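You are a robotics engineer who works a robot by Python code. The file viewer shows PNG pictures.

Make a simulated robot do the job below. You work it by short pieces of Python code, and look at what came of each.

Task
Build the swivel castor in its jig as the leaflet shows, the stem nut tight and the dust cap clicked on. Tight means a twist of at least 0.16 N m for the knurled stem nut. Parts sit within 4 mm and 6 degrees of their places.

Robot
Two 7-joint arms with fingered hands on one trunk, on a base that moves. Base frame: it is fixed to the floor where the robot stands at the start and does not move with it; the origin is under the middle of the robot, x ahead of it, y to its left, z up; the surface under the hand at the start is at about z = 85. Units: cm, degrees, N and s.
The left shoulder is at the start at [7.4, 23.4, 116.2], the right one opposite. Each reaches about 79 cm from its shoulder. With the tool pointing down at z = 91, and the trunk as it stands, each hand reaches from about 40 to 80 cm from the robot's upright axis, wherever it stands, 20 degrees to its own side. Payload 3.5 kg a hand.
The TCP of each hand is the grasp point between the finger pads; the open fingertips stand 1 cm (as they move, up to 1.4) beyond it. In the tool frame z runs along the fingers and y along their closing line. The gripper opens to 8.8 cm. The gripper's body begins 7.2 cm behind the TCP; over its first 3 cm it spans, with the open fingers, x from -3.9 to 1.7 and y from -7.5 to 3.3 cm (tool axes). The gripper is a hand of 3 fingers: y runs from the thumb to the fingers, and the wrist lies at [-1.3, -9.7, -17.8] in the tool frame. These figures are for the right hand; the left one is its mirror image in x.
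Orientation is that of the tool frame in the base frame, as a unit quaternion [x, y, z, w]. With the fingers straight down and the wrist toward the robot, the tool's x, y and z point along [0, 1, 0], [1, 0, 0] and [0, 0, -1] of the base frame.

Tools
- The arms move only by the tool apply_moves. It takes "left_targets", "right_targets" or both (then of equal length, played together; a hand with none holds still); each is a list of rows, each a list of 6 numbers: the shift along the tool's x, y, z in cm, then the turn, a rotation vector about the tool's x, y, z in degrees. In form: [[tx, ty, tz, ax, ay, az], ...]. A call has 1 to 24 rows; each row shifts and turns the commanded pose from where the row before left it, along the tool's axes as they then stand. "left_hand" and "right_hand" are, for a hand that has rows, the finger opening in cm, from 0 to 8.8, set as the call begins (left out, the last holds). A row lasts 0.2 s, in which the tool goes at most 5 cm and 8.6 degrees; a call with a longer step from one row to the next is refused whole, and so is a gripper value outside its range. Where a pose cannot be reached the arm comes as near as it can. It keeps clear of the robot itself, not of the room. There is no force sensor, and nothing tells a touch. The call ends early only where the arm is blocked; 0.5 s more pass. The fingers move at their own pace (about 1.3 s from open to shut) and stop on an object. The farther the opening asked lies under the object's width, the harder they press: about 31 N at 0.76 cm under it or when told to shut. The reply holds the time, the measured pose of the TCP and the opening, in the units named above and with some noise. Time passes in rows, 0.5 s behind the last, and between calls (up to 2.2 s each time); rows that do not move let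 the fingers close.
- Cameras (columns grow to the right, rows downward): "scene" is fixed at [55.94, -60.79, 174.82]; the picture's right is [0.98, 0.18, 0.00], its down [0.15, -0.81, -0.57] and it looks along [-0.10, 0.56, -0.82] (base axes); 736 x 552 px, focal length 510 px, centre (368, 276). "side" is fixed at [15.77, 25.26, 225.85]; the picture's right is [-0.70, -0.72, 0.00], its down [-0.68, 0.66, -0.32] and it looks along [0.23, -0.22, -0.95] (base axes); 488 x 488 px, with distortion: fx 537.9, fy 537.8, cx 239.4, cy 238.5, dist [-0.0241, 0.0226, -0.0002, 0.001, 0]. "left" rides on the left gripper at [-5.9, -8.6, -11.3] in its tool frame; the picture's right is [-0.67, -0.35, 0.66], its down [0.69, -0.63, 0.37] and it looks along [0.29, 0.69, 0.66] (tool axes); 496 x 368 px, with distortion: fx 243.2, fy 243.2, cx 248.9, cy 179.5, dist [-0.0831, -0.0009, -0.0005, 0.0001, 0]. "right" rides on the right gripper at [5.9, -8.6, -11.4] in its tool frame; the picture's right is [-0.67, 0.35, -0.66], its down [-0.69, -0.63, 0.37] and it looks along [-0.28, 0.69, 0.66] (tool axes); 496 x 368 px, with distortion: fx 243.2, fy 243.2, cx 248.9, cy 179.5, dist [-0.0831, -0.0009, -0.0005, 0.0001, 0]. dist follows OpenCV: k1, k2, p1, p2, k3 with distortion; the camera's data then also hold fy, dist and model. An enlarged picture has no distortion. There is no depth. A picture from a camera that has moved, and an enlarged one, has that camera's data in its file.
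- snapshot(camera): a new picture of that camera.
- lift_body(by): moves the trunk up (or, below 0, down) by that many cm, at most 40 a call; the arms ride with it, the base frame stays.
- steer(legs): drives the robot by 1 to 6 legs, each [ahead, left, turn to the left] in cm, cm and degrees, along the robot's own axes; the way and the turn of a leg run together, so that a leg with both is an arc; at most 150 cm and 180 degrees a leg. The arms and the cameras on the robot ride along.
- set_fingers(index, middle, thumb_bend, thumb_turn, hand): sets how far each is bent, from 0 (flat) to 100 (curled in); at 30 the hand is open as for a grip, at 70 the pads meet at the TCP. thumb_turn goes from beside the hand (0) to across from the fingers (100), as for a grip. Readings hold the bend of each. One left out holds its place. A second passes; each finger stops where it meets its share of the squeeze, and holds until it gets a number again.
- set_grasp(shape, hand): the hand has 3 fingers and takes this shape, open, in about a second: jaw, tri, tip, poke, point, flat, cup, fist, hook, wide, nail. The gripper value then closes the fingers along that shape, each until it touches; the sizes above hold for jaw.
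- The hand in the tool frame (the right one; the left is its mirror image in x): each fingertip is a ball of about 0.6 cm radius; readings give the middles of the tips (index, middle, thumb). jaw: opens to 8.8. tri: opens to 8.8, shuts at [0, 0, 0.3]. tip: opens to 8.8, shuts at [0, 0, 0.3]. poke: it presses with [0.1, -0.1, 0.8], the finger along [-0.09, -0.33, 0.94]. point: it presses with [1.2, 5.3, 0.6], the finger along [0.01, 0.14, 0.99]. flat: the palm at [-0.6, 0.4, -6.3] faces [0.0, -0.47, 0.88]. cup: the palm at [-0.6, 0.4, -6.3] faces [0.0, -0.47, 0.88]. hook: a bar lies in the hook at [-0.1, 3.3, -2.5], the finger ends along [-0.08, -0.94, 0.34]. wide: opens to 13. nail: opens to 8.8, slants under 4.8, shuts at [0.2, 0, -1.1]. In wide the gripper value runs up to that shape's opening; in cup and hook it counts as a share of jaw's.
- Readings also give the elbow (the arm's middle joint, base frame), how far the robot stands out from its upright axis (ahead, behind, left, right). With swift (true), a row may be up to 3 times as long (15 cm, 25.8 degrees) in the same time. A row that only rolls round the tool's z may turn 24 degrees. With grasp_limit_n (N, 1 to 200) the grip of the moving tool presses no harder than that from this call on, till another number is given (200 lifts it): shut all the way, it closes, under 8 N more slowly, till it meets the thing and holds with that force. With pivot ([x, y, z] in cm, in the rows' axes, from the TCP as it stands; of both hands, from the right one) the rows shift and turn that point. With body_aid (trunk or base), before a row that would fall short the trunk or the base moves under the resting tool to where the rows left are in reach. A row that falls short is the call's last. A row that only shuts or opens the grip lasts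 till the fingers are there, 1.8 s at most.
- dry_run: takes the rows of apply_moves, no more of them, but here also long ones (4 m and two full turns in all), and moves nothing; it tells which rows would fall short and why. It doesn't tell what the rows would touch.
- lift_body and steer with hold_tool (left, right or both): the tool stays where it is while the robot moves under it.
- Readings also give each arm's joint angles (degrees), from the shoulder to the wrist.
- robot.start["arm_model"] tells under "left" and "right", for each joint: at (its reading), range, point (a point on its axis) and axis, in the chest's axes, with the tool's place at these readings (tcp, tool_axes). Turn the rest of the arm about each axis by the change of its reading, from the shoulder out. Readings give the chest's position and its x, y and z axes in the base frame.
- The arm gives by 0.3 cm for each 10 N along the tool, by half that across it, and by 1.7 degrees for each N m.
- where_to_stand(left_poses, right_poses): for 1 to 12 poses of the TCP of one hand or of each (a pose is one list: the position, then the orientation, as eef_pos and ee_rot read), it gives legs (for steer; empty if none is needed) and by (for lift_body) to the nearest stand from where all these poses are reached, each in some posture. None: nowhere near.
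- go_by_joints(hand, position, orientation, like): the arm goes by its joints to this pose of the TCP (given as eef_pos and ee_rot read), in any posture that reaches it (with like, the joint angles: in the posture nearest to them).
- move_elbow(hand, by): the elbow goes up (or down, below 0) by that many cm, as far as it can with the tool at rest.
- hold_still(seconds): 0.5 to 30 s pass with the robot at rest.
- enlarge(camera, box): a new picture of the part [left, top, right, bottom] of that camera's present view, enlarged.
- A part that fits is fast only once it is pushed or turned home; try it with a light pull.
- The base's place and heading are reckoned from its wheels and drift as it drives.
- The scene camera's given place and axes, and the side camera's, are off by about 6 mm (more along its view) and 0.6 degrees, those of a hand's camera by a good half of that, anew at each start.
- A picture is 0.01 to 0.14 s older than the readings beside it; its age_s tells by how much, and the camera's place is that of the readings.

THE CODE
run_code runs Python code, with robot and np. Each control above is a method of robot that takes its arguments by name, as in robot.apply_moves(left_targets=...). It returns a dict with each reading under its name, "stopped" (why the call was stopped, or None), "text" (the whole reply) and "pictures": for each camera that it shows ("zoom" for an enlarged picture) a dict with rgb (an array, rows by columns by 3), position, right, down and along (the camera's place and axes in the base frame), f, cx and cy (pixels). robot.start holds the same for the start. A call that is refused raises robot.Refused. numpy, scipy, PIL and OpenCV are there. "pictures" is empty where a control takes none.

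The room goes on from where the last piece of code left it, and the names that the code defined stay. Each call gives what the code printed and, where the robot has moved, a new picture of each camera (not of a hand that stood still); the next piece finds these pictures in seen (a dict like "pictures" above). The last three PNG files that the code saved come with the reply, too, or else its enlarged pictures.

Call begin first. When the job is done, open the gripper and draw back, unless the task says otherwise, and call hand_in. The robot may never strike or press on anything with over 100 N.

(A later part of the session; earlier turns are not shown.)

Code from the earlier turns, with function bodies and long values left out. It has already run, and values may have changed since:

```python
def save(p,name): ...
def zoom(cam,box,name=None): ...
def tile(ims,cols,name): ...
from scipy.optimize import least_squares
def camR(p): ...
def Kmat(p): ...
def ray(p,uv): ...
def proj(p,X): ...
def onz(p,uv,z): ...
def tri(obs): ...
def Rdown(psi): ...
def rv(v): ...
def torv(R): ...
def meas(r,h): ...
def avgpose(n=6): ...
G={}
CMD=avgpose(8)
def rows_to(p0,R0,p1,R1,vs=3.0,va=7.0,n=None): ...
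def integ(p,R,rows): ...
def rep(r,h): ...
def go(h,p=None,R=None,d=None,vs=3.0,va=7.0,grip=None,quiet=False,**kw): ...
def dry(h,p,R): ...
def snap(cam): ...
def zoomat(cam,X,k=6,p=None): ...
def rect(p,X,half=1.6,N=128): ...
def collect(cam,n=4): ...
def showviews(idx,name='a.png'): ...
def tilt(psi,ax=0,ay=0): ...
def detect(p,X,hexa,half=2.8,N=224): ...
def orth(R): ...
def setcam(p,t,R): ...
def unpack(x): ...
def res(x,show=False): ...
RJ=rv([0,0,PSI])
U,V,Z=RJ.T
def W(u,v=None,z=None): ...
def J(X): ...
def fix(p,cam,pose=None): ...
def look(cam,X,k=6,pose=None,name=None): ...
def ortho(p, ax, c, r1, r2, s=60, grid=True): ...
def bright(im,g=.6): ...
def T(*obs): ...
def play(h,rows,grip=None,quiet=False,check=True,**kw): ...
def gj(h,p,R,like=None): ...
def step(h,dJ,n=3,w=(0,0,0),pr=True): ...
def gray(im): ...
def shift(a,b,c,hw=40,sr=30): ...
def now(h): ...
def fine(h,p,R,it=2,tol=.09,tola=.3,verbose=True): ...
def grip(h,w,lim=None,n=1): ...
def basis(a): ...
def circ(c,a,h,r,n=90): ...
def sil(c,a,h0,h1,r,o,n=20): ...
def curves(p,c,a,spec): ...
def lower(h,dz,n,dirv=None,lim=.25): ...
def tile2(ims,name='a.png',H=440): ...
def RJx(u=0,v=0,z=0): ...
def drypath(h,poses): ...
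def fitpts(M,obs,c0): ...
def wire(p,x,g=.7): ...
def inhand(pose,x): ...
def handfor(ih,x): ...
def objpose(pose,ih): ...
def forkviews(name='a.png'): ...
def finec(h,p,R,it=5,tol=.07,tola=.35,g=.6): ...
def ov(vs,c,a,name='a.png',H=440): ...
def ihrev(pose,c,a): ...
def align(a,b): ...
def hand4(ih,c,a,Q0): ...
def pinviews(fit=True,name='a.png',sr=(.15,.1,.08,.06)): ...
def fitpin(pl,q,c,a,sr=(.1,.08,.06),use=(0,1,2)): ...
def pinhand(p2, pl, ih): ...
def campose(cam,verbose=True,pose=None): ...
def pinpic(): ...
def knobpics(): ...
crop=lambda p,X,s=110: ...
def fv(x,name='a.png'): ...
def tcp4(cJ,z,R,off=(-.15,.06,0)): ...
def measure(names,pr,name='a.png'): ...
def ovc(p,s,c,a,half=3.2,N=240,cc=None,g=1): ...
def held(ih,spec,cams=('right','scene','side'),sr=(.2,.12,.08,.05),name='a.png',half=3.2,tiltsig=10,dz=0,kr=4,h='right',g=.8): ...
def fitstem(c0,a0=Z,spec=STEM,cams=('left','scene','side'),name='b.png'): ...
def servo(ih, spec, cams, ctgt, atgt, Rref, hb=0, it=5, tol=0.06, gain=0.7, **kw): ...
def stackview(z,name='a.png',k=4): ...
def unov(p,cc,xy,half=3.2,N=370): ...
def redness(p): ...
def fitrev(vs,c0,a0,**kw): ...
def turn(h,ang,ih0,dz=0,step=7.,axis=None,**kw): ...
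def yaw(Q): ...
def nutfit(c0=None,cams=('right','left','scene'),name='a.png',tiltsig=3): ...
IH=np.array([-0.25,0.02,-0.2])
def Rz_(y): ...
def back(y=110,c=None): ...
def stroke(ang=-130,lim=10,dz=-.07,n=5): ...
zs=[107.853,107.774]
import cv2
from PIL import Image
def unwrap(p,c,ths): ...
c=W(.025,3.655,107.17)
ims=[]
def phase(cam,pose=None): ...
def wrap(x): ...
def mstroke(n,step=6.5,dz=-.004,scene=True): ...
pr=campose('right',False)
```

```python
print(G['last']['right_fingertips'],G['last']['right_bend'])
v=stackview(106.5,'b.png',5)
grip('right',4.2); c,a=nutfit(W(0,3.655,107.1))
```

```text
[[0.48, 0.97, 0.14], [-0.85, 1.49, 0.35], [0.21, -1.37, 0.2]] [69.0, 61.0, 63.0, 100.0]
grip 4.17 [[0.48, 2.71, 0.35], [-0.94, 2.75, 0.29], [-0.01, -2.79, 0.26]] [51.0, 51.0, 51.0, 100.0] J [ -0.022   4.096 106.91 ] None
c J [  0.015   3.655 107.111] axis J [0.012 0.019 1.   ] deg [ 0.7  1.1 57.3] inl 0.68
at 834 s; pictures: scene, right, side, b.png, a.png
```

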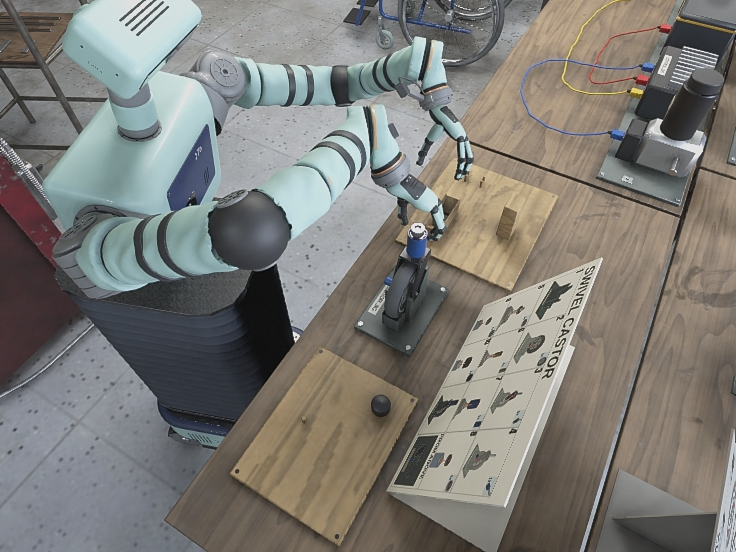

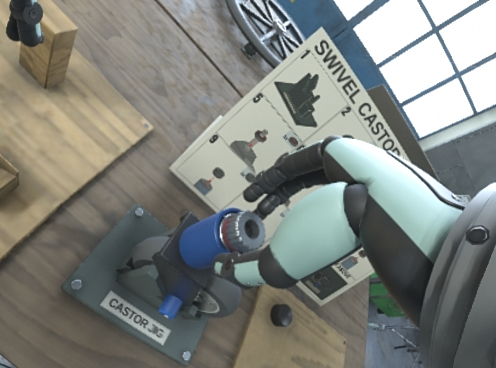

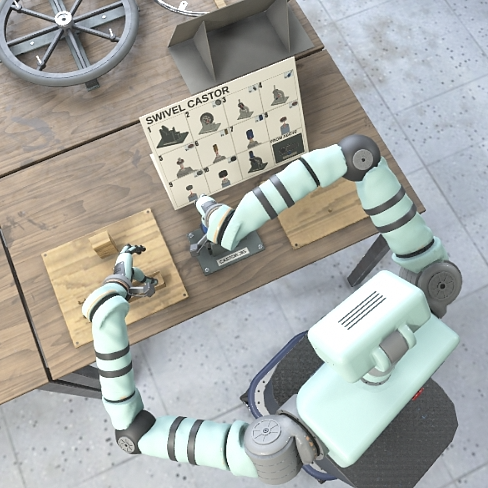

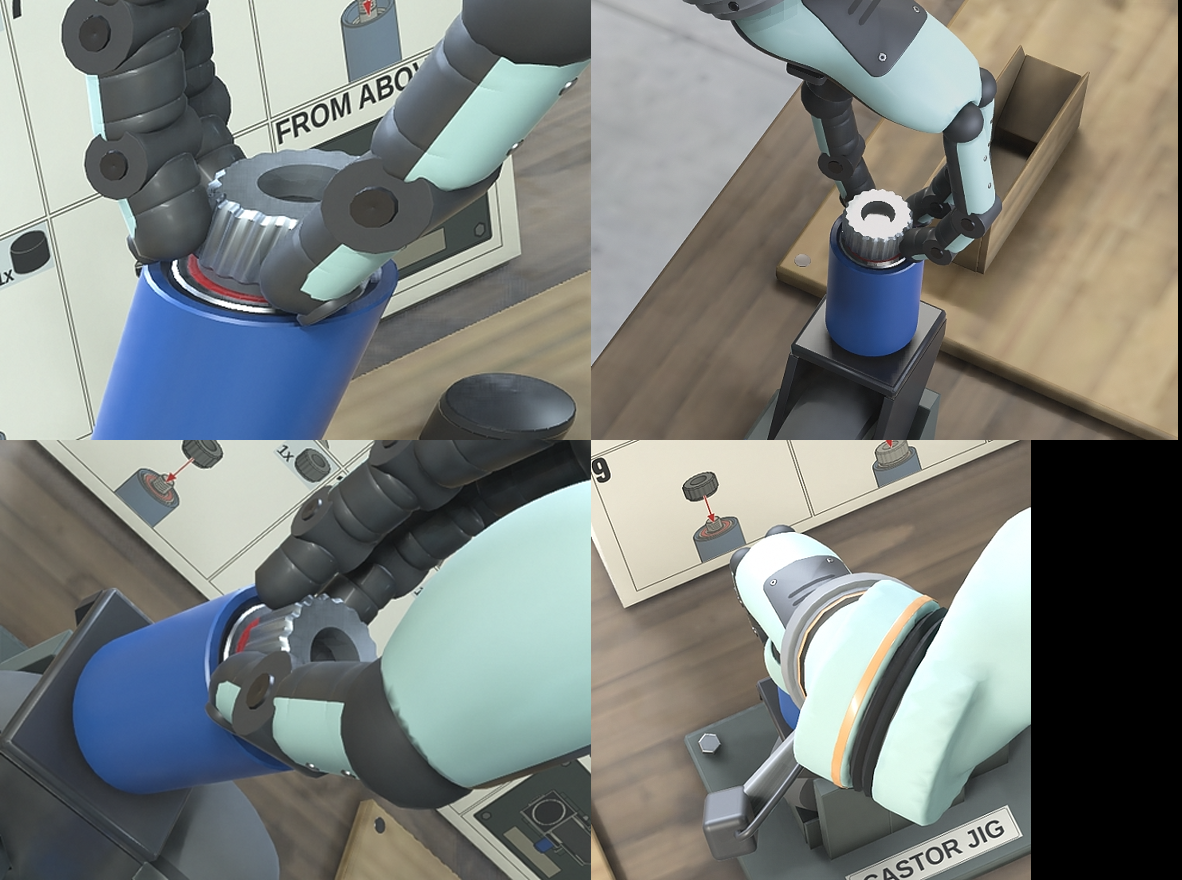

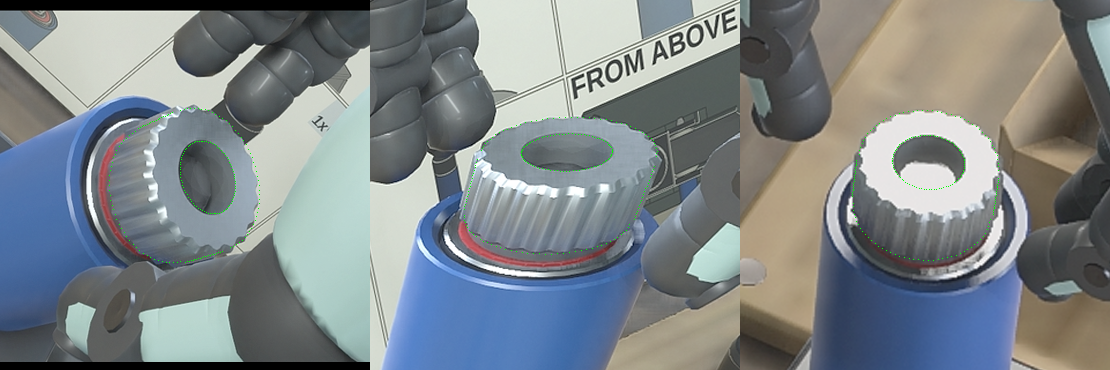

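```python
def scn(c0=None):
    # nut centre (at known height) and tooth phase from the white top face in the scene camera
    c=G['nutc'].copy() if c0 is None else c0.copy()
    p=look('scene',c-Z*.6,6)
    ths=np.radians(np.arange(0,360,.5)); rr=np.arange(.75,1.6,.01)
    for it in range(4):
        X=c[None,None]+np.stack([rr[:,None]*np.cos(ths),rr[:,None]*np.sin(ths),np.zeros((len(rr),len(ths)))],2)
        uv=proj(p,X.reshape(-1,3)).reshape(len(rr),len(ths),2).astype(np.float32)
        u=cv2.remap(np.ascontiguousarray(p['rgb']).astype(np.float32),uv[...,0],uv[...,1],cv2.INTER_LINEAR).min(2)
        top=np.percentile(u[10:25],70); m=np.clip((u-(top-70))/50,0,1); m[:10]=1; m=np.minimum.accumulate(m,0); r=.75+m.sum(0)*.01
        A=np.stack([np.ones_like(ths),np.cos(ths),np.sin(ths),np.cos(20*ths),np.sin(20*ths)],1)
        so=least_squares(lambda x:A@x-r,[1.17,0,0,0,0],loss='cauchy',f_scale=.02); x=so.x
        c[:2]+=x[1:3]
    return c,np.degrees(np.arctan2(x[4],x[3]))/20,np.hypot(x[3],x[4]),p
G['nutc']=W(.015,3.655,107.11)
for i in range(2): cc,ph,am,p=scn(); print(J(cc),ph,am)
IH=np.array([-0.22,0.02,-0.15])
back(42,W(.0,3.655,107.11))
cc,ph,am,p=scn(); print(J(cc),ph,am)
grip('right',0,200)
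cc,ph,am,p=scn(); print(J(cc),ph,am)
v=stackview(106.5,'b.png',5)
```

```text
[  0.028   3.661 107.11 ] -0.980739364746302 0.032124496425410126
[  0.028   3.661 107.11 ] -0.9892116491701192 0.03207627187784268
finec right 1 J [ -0.233   3.768 106.983] e [-0.029  0.026  0.023] a [ 0.031  0.01  -0.057]
[  0.028   3.66  107.11 ] -1.0544801918964035 0.031985600082705935
grip 1.29 [[0.49, 1.25, 0.42], [-0.9, 1.41, 0.29], [0.12, -1.58, 0.26]] [64.0, 63.0, 61.0, 100.0] J [ -0.273   3.729 106.97 ] None
[  0.03    3.645 107.11 ] -1.2879987533147137 0.035814224965336296
at 842 s; pictures: scene, right, side, b.png
```

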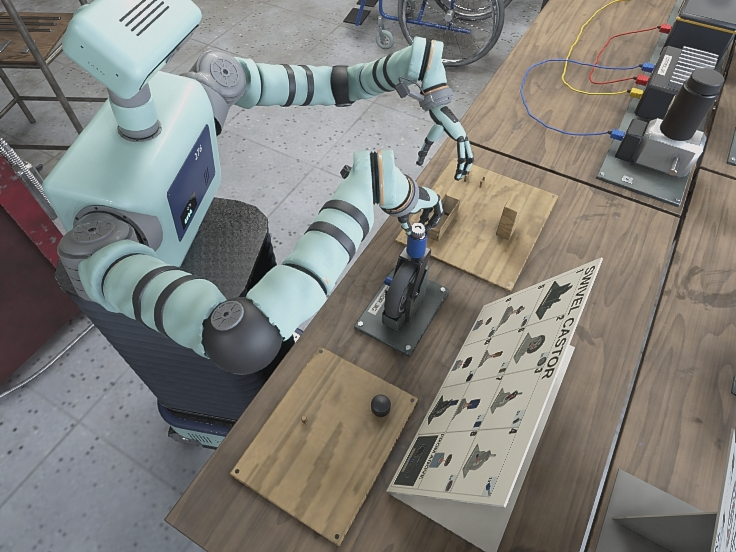

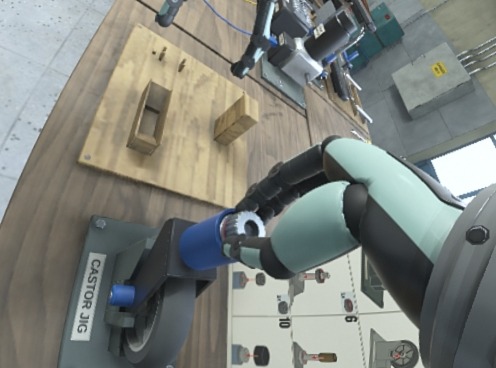

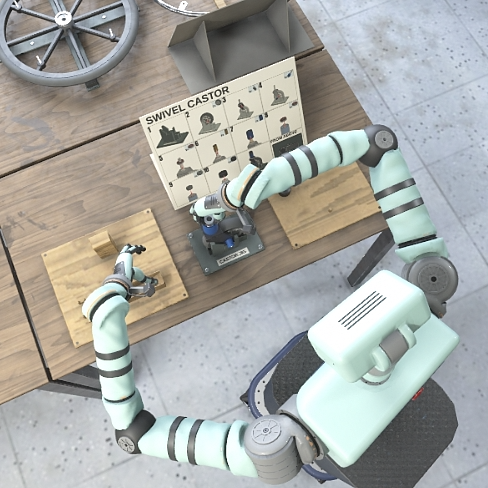

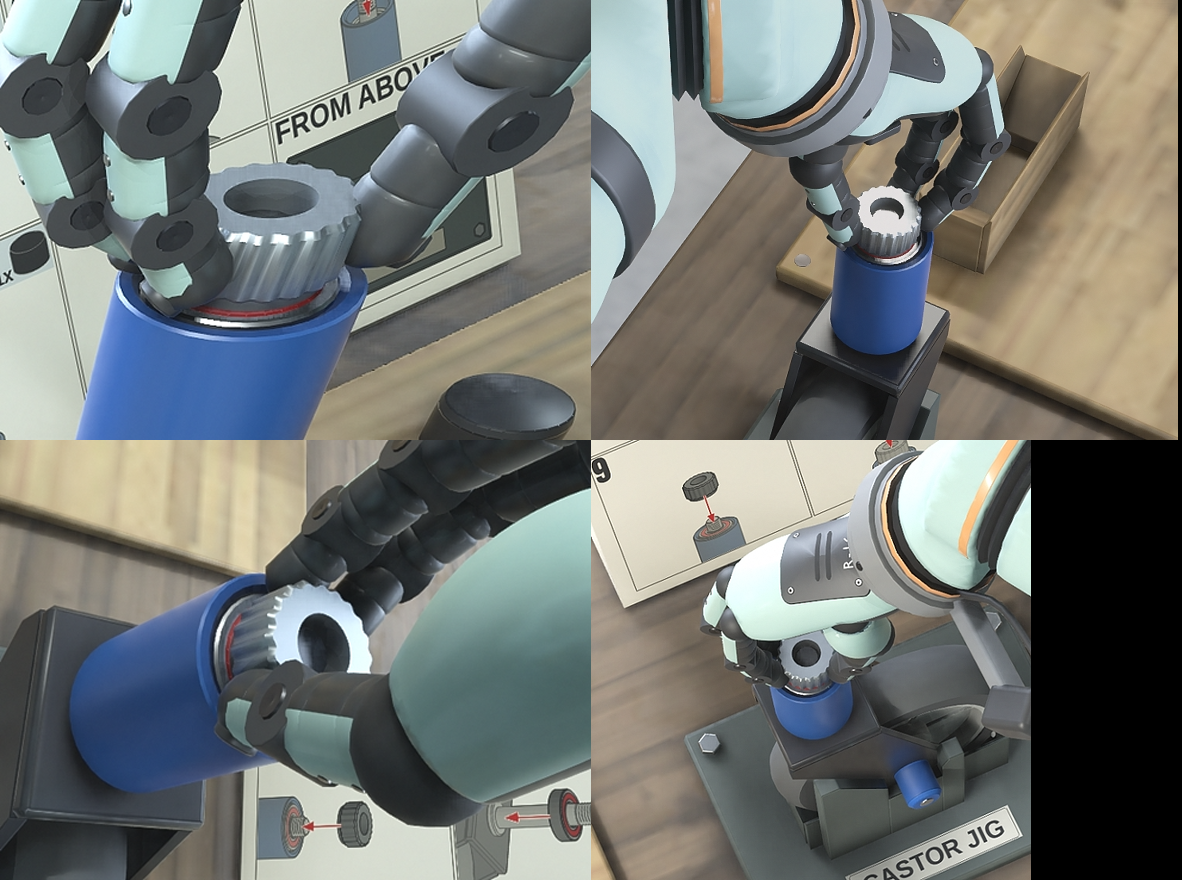

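```python
def tight(n,step=4,maxd=.3):
    cc,ph,am,p=scn(); c0=cc.copy()
    if 'ph' not in G: G['ph']=ph; G['tot']=0
    for i in range(n):
        r=turn('right',-step,IH,dz=0,step=7,axis=np.array([0,0,1.]),quiet=True)
        pm,Rm=meas(r,'right'); pc,Rc=campose('right',False)
        cc,ph,am,p=scn(cc); G['tot']+=wrap(ph-G['ph']); G['ph']=ph
        print(f"yaw {yaw(CMD['right'][1]):6.1f} lag {yaw(Rm)-yaw(CMD['right'][1]):5.2f} {yaw(Rc)-yaw(CMD['right'][1]):5.2f} nut {G['tot']:6.1f} amp {am:.3f} c {J(cc)[:2]} dh {(pc-CMD['right'][0])@RJ} w {r['right_gripper_width']} {r['right_bend']}")
        if np.linalg.norm(cc-c0)>maxd: break
G.pop('ph',None)
tight(6)
v=stackview(106.5,'b.png',5)
```

```text
yaw   38.0 lag  0.05  0.05 nut   -0.0 amp 0.034 c [0.033 3.53 ] dh [-0.084 -0.016  0.031] w 1.25 [65.0, 62.0, 61.0, 100.0]
yaw   34.0 lag  0.21  0.21 nut   -6.9 amp 0.019 c [-0.348  3.559] dh [-0.112  0.153  0.111] w 1.11 [72.0, 71.0, 66.0, 100.0]
at 845 s; pictures: scene, right, side, b.png
```

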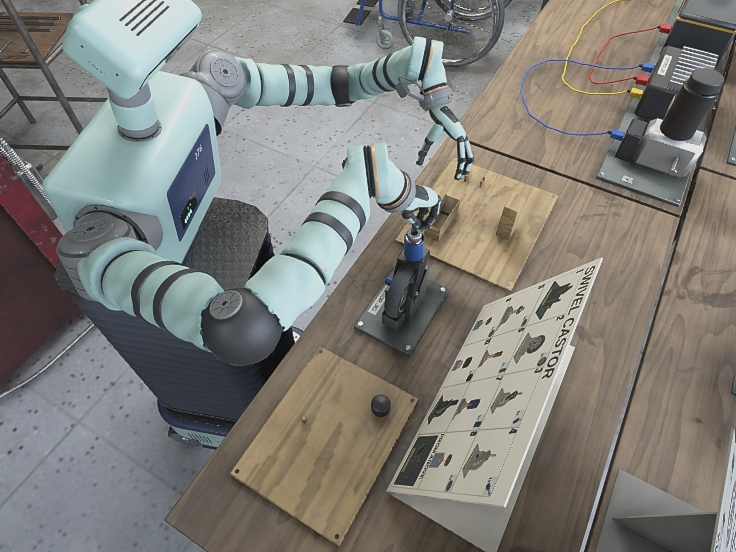

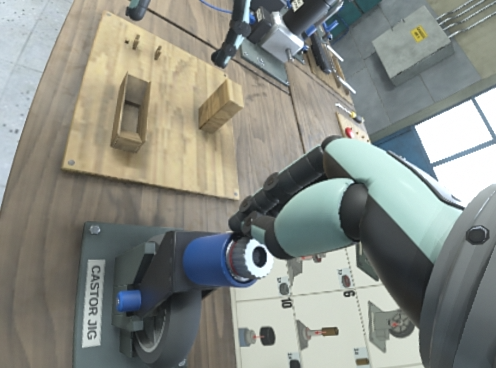

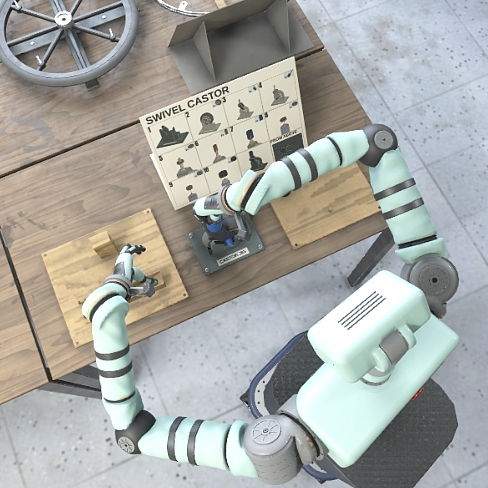

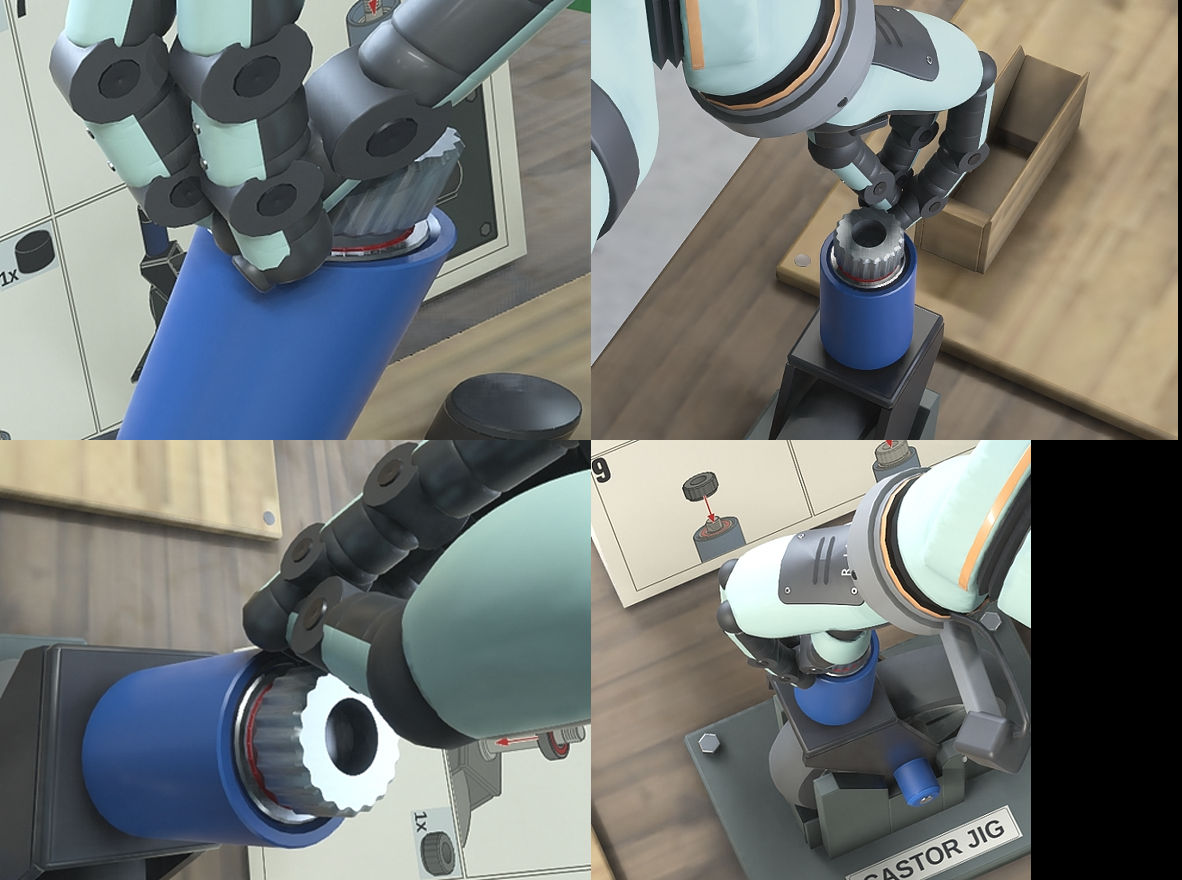

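```python
pr=campose('right'); print(J(pr[0]),yaw(pr[1]),G['last']['right_fingertips'],G['last']['right_bend'])
pa=look('right',W(-.5,2.5,107.2),4,pr); pb=look('scene',W(-.5,2.5,106.6),6)
tile2([pa,pb],'a.png')
```

```text
campose right ['jNL', 'lNR', 'lFR'] [ 0.047  0.097 -0.031  0.053  0.024 -0.002] res 0.01344108749898959
[ -0.272   3.896 107.039] 34.203661536716304 [[0.5, -0.11, 0.15], [-0.67, 0.08, 0.15], [0.08, 0.22, -0.09]] [72.0, 72.0, 76.0, 100.0]
at 846 s; pictures: scene, side, a.png
```

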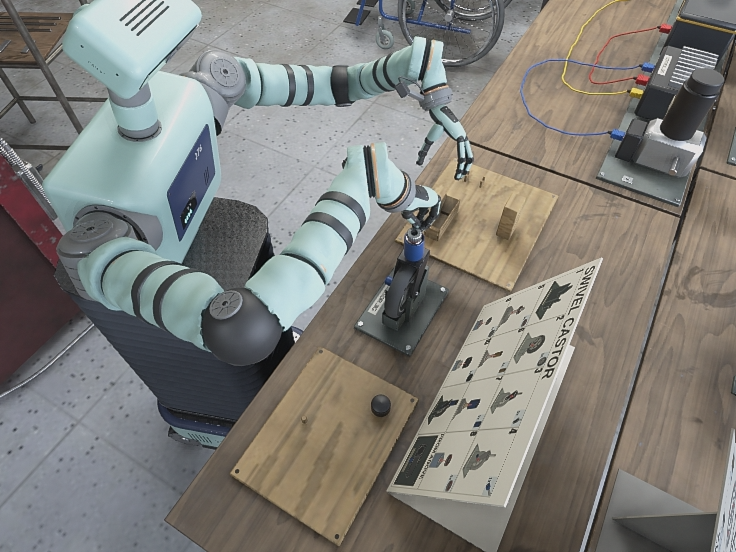

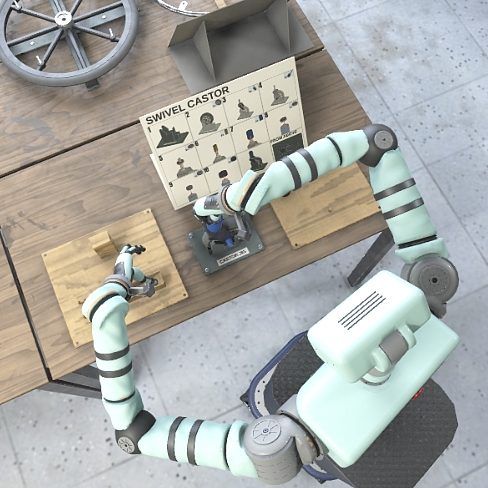

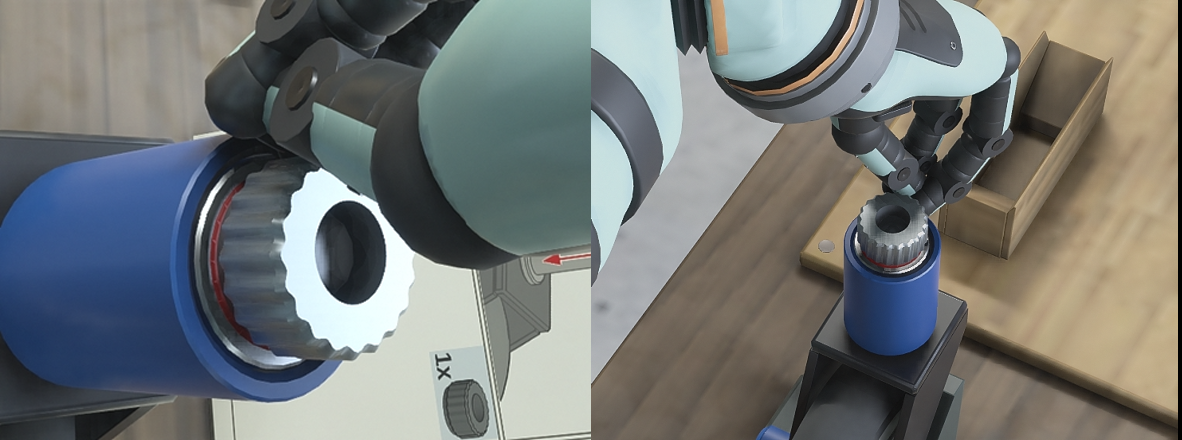

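```python
X=T((pa,(351,252)),(pb,(891-591,218)))
print('tool',pr[1].T@(W(X)-pr[0]), 'tool x in J',pr[1][:,0]@RJ,'y',pr[1][:,1]@RJ)
vs=fv([0,0,92.8,-.5,0,0],'b.png')
```

```text
[ -1.835   0.95  110.15 ] [0.238 0.238]
tool [-0.467 -3.301 -3.112] tool x in J [-0.808  0.589  0.001] y [0.589 0.808 0.   ]
campose left ['jNL', 'jNR', 'jFL', 'lNR', 'lFR'] [ 0.007  0.08  -0.011 -0.019  0.119 -0.1  ] res 0.023988937012288818
at 847 s; pictures: scene, side, b.png
```

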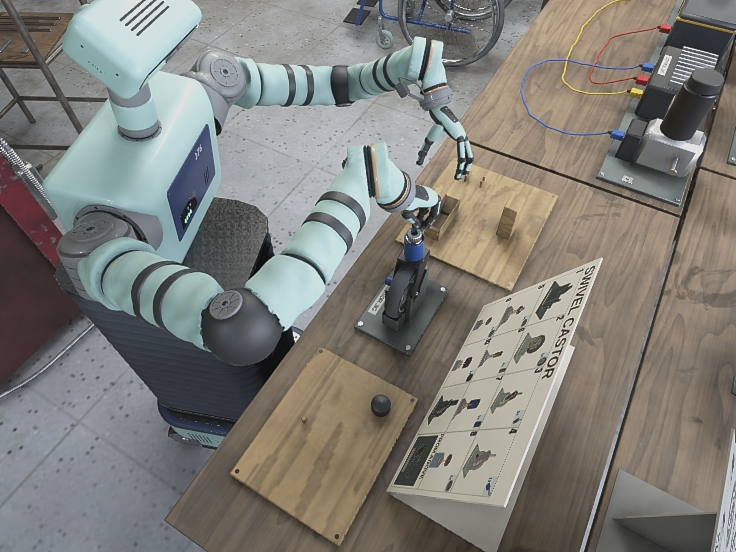

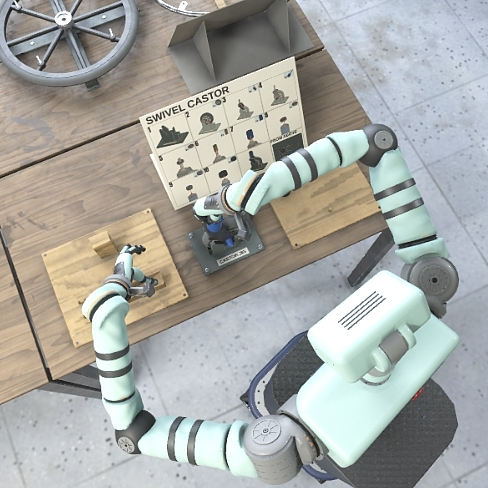

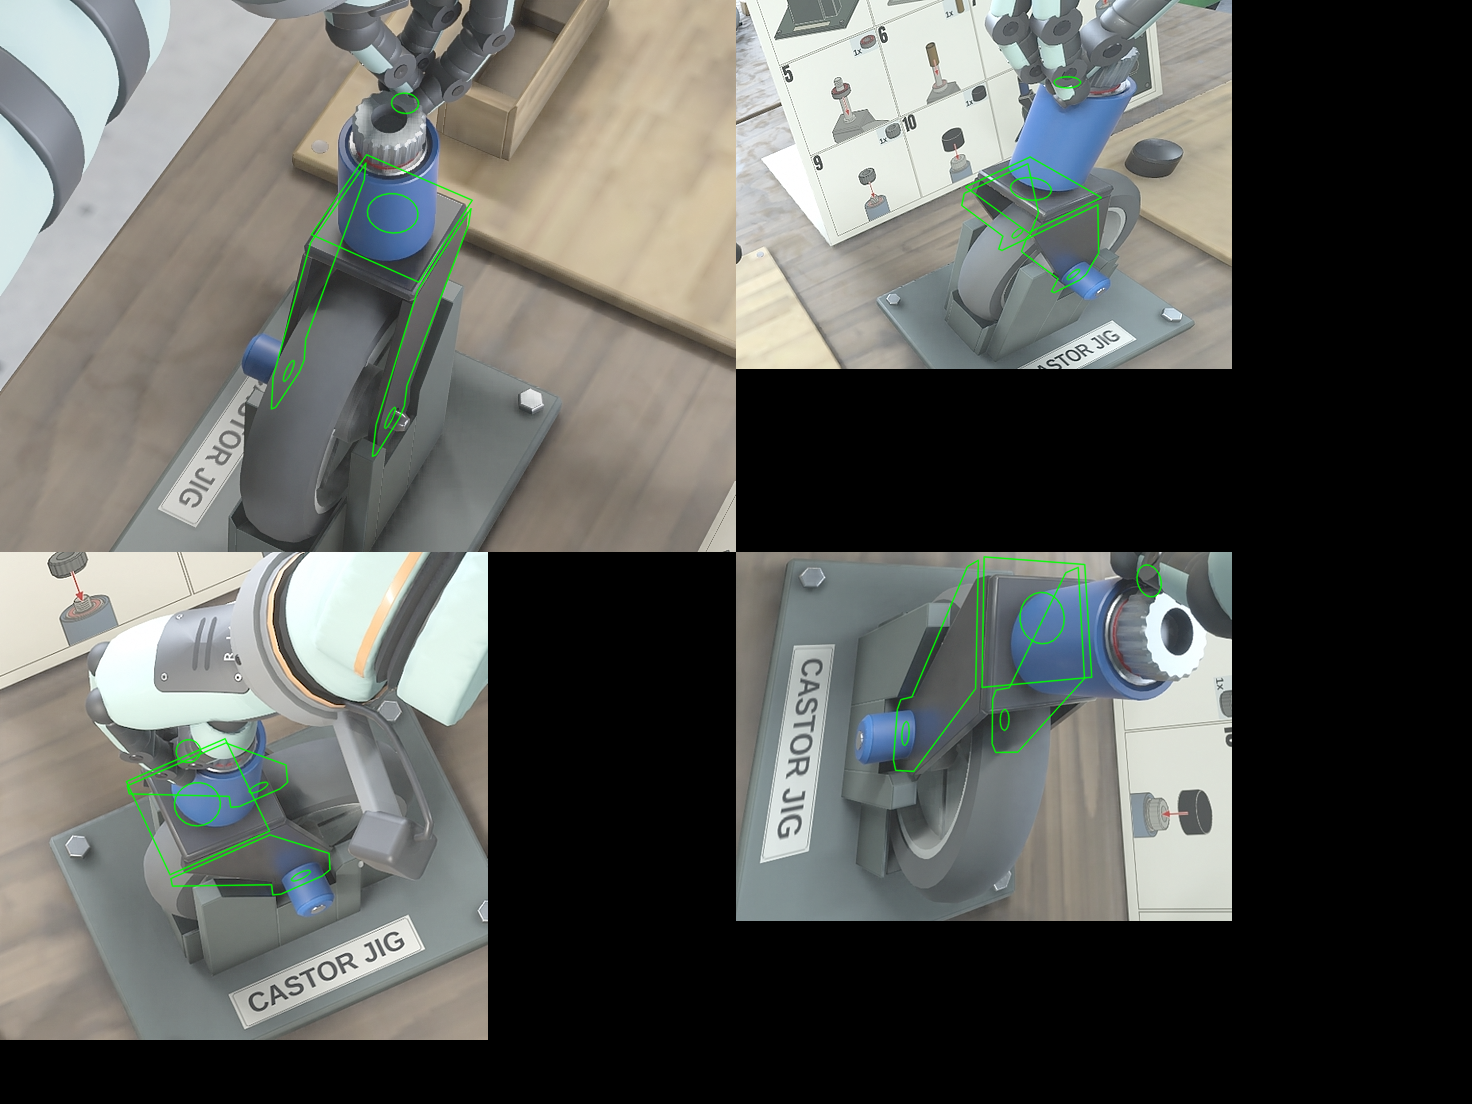

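```python
go('right',d=RJ@np.array([0,1.2,0]),vs=.15,quiet=False,check=True)
v=stackview(106.5,'a.png',4)
go('right',d=RJ@np.array([0,1.6,0]),vs=.15,quiet=False,check=True)
vs=fv([0,0,92.8,-.5,0,0],'b.png')
```

```text
right pos [ 53.04  -0.19 107.05] err [-0.007  0.071  0.09 ] rot err [0.05 0.1  0.21] w 0.02 J [106.0, 48.6, -74.6, 100.1, 100.5, -75.4, 67.2] stop None
right pos [ 53.59   1.53 106.99] err [0.002 0.285 0.03 ] rot err [0.05 0.1  0.21] w 0.02 J [106.6, 45.5, -74.8, 97.1, 100.3, -75.6, 67.4] stop None
campose left ['jNL', 'jNR', 'jFL', 'lNR', 'lFR'] [ 0.061  0.061 -0.001  0.004  0.074 -0.077] res 0.024474358274921063
at 853 s; pictures: scene, right, side, a.png, b.png
```

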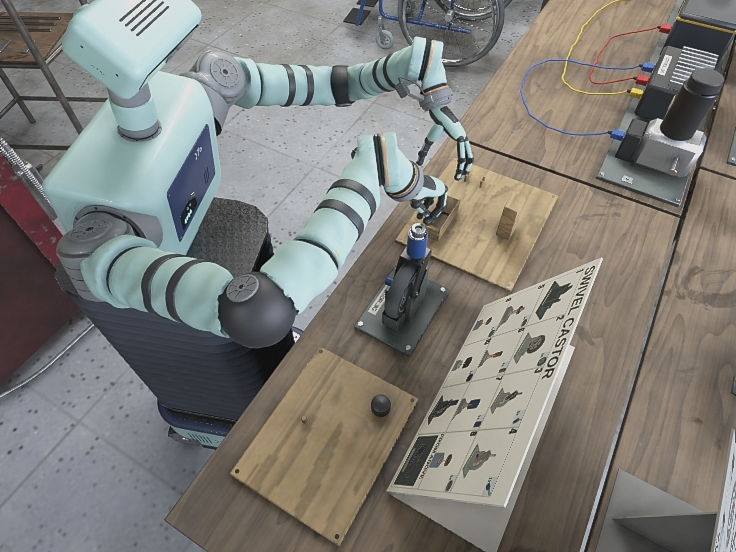

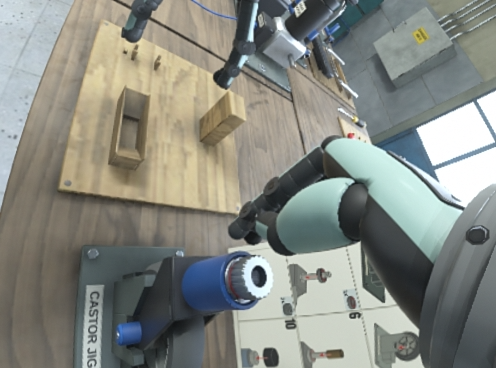

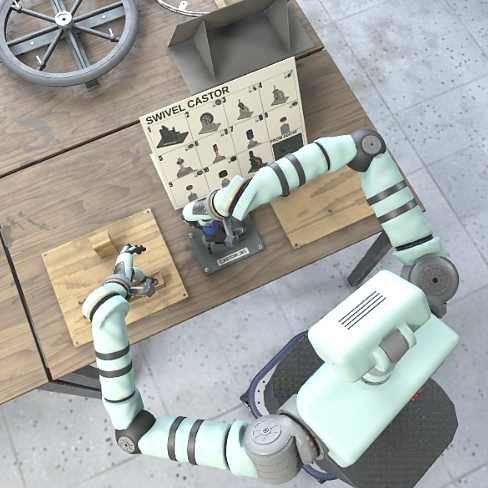

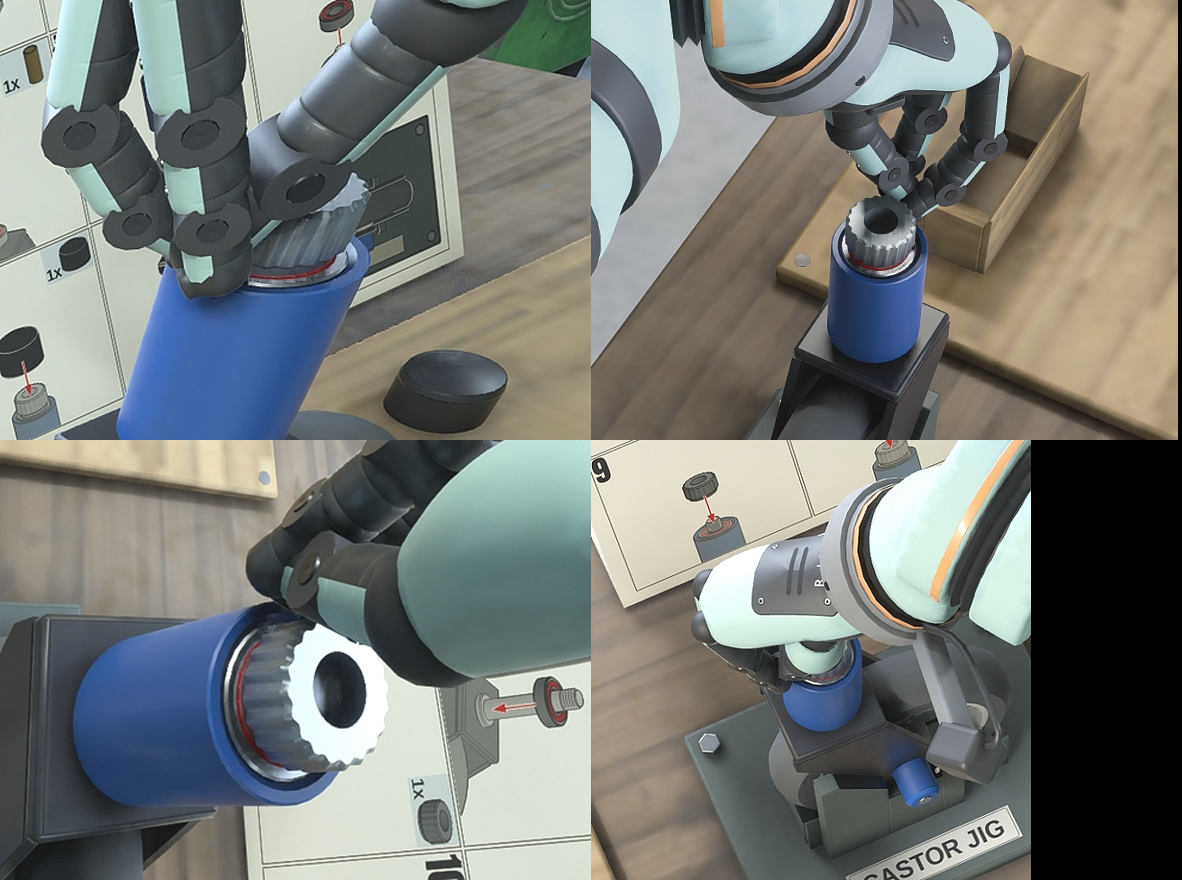

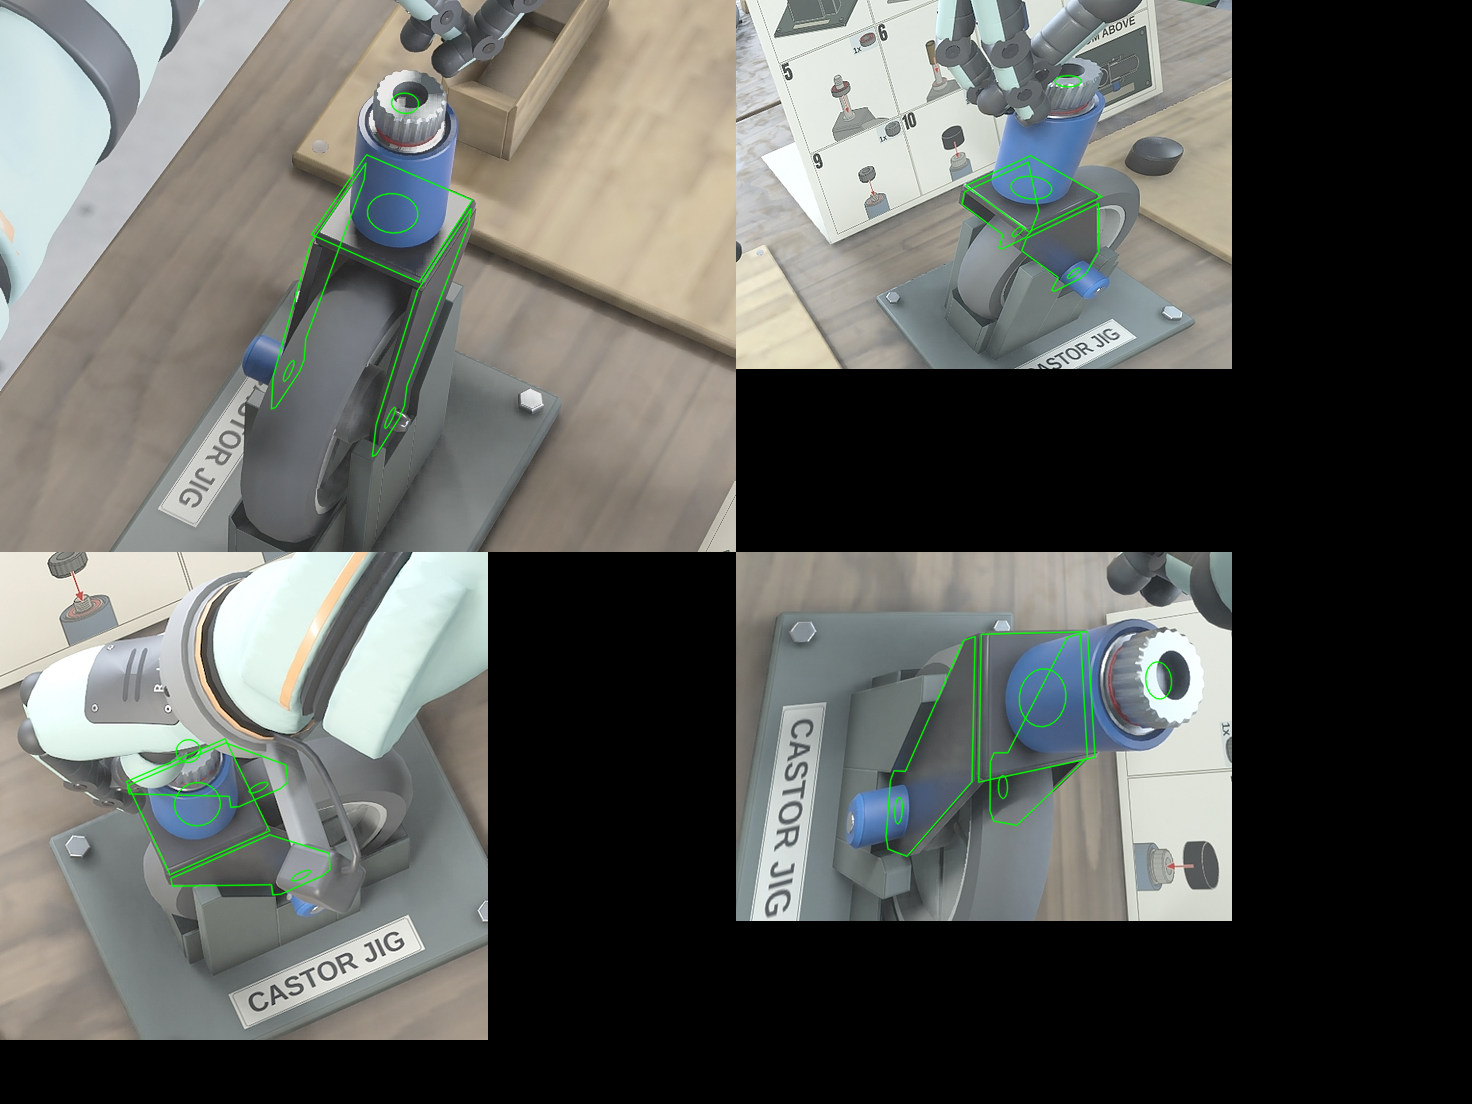

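```python
go('right',d=[0,0,3.5],vs=1,quiet=True)
grip('right',5,10)
Q=Rz_(0); go('right',W(0,3.655,110.2)-Q@IH,Q,quiet=True)
c,a=nutfit(W(0.02,3.655,107.11))
cc,ph,am,p=scn(); print(J(cc),ph,am)
v=stackview(106.3,'b.png',6)
```

```text
grip 4.85 [[0.57, 3.06, 0.31], [-0.84, 3.07, 0.3], [-0.05, -3.14, 0.17]] [48.0, 47.0, 49.0, 100.0] J [ -0.158   6.607 110.54 ] None
c J [  0.132   3.649 107.113] axis J [0.017 0.026 1.   ] deg [ 1.   1.5 57.3] inl 0.65
[  0.144   3.658 107.113] -0.8938235640014023 0.03339049108205627
at 860 s; pictures: scene, right, side, a.png, b.png
```

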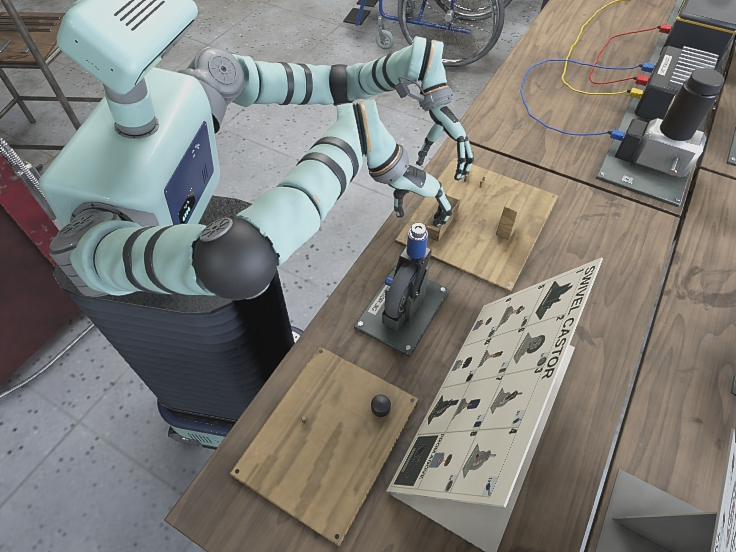

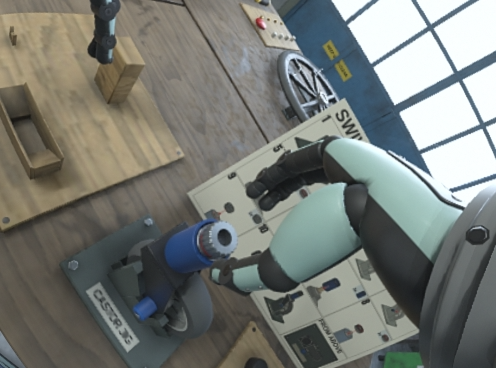

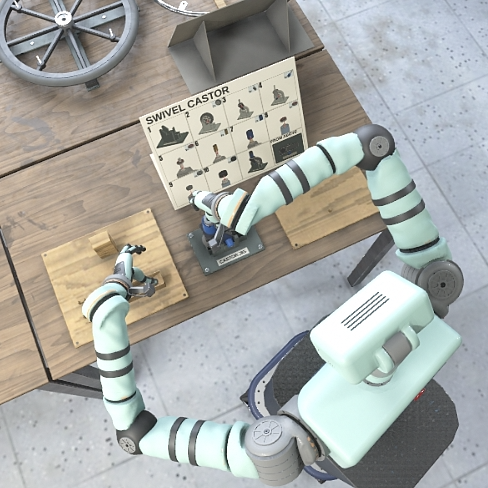

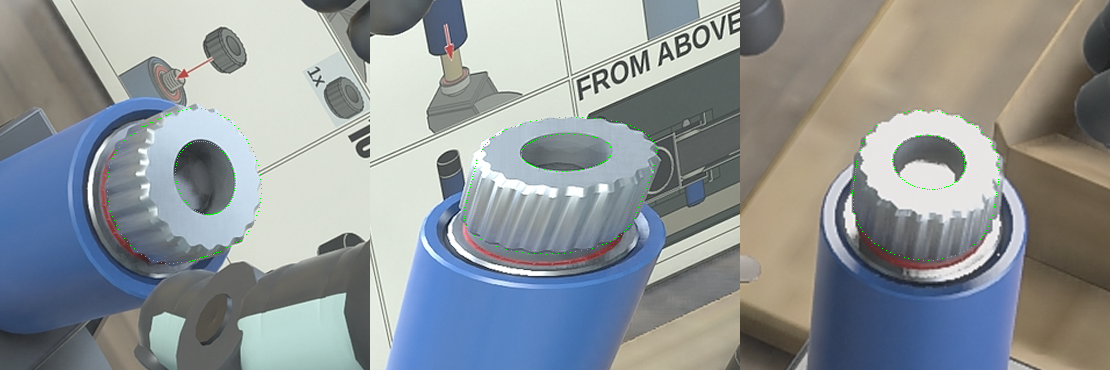

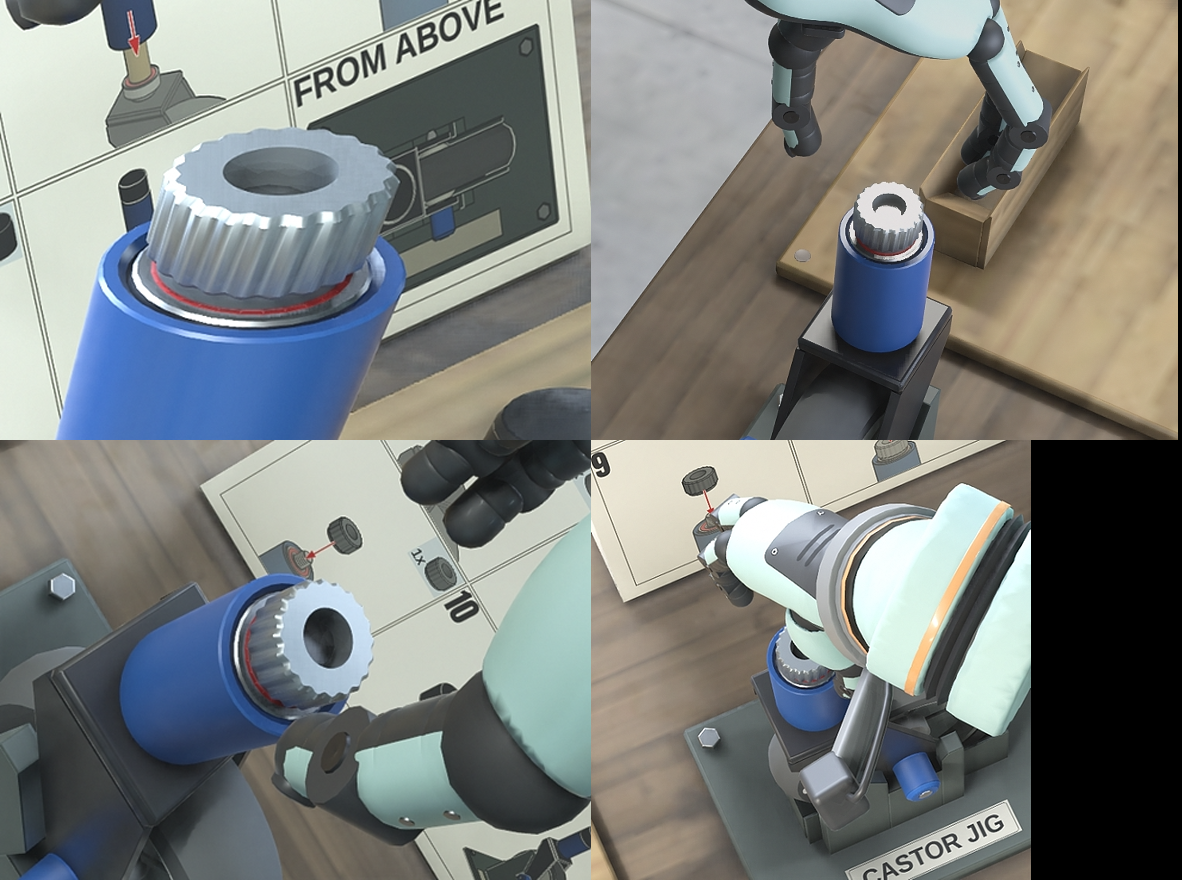

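```python
def tw(w,y0=42,n=8,step=2.5,ih=(0.03,-0.03,-0.15),maxd=.22,lim=200,du=0.):
    global IH
    IH=np.array(ih)
    cc,ph0,am,p=scn(); cc[2]=107.11; G['nutc']=cc.copy()
    back(y0,cc+RJ@np.array([du,0,0]))
    cc,ph0,am,p=scn(); c0=cc.copy(); print('before',J(cc),round(ph0,2))
    r=robot.apply_moves(right_targets=[[0]*6],right_hand=w,grasp_limit_n=lim); G['last']=r
    tot=0; prev=ph0
    for i in range(n+1):
        if i: r=turn('right',-step,IH,dz=0,step=8,axis=np.array([0,0,1.]),quiet=True,check=False)
        pm,Rm=meas(r,'right')
        cc,ph,am,p=scn(cc); tot+=wrap(ph-prev); prev=ph
        print(f"turn {i*step:5.1f} lag {yaw(Rm)-yaw(CMD['right'][1]):5.2f} nut {tot:6.1f} amp {am:.3f} d {(cc-c0)@RJ[:,:2]} ih {(Rm.T@(cc-pm))[:2]} w {r['right_gripper_width']} {r['right_fingertips']}")
        if np.linalg.norm(cc-c0)>maxd: break
    r=robot.apply_moves(right_targets=[[0]*6],right_hand=4.2); G['last']=r
    robot.hold_still(seconds=.5)
    cc,ph,am,p=scn(cc); tot+=wrap(ph-prev); print('after',J(cc),round(ph,2),'turned',round(tot,2)); G['nutc']=cc
Q=Rz_(0); IH=np.array([0.03,-0.03,-0.15]); go('right',W(.14,3.655,107.11)-Q@IH,Q,vs=.8,quiet=True)
tw(1.4,du=-.04)
```

```text
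finec right 0 J [  0.082   3.749 107.019] e [-0.059  0.079  0.059] a [0.167 0.083 0.033]
before [  0.14   3.66 107.11] -0.9
turn   0.0 lag  0.10 nut   -6.2 amp 0.001 d [0.004 0.008] ih [-0.071  0.006] w 1.64 [[0.56, 1.08, 0.19], [-0.86, 1.71, 0.29], [-0.32, -1.33, 0.08]]
turn   2.5 lag -0.07 nut   -8.0 amp 0.001 d [ 0.076 -0.013] ih [-0.292 -0.12 ] w 1.68 [[0.5, 0.83, 0.14], [-0.97, 1.46, 0.32], [0.54, -0.84, 0.11]]
turn   5.0 lag -0.08 nut  -10.8 amp 0.011 d [-0.478 -0.021] ih [ 0.039 -0.423] w 0.95 [[0.37, 0.56, 0.1], [-0.91, 0.9, 0.21], [0.39, -0.37, 0.03]]
after [  0.181   3.657 107.11 ] -1.38 turned -18.48
at 868 s; pictures: scene, right, side, 4274_zoom.png, 4277_zoom.png, 4281_zoom.png
```

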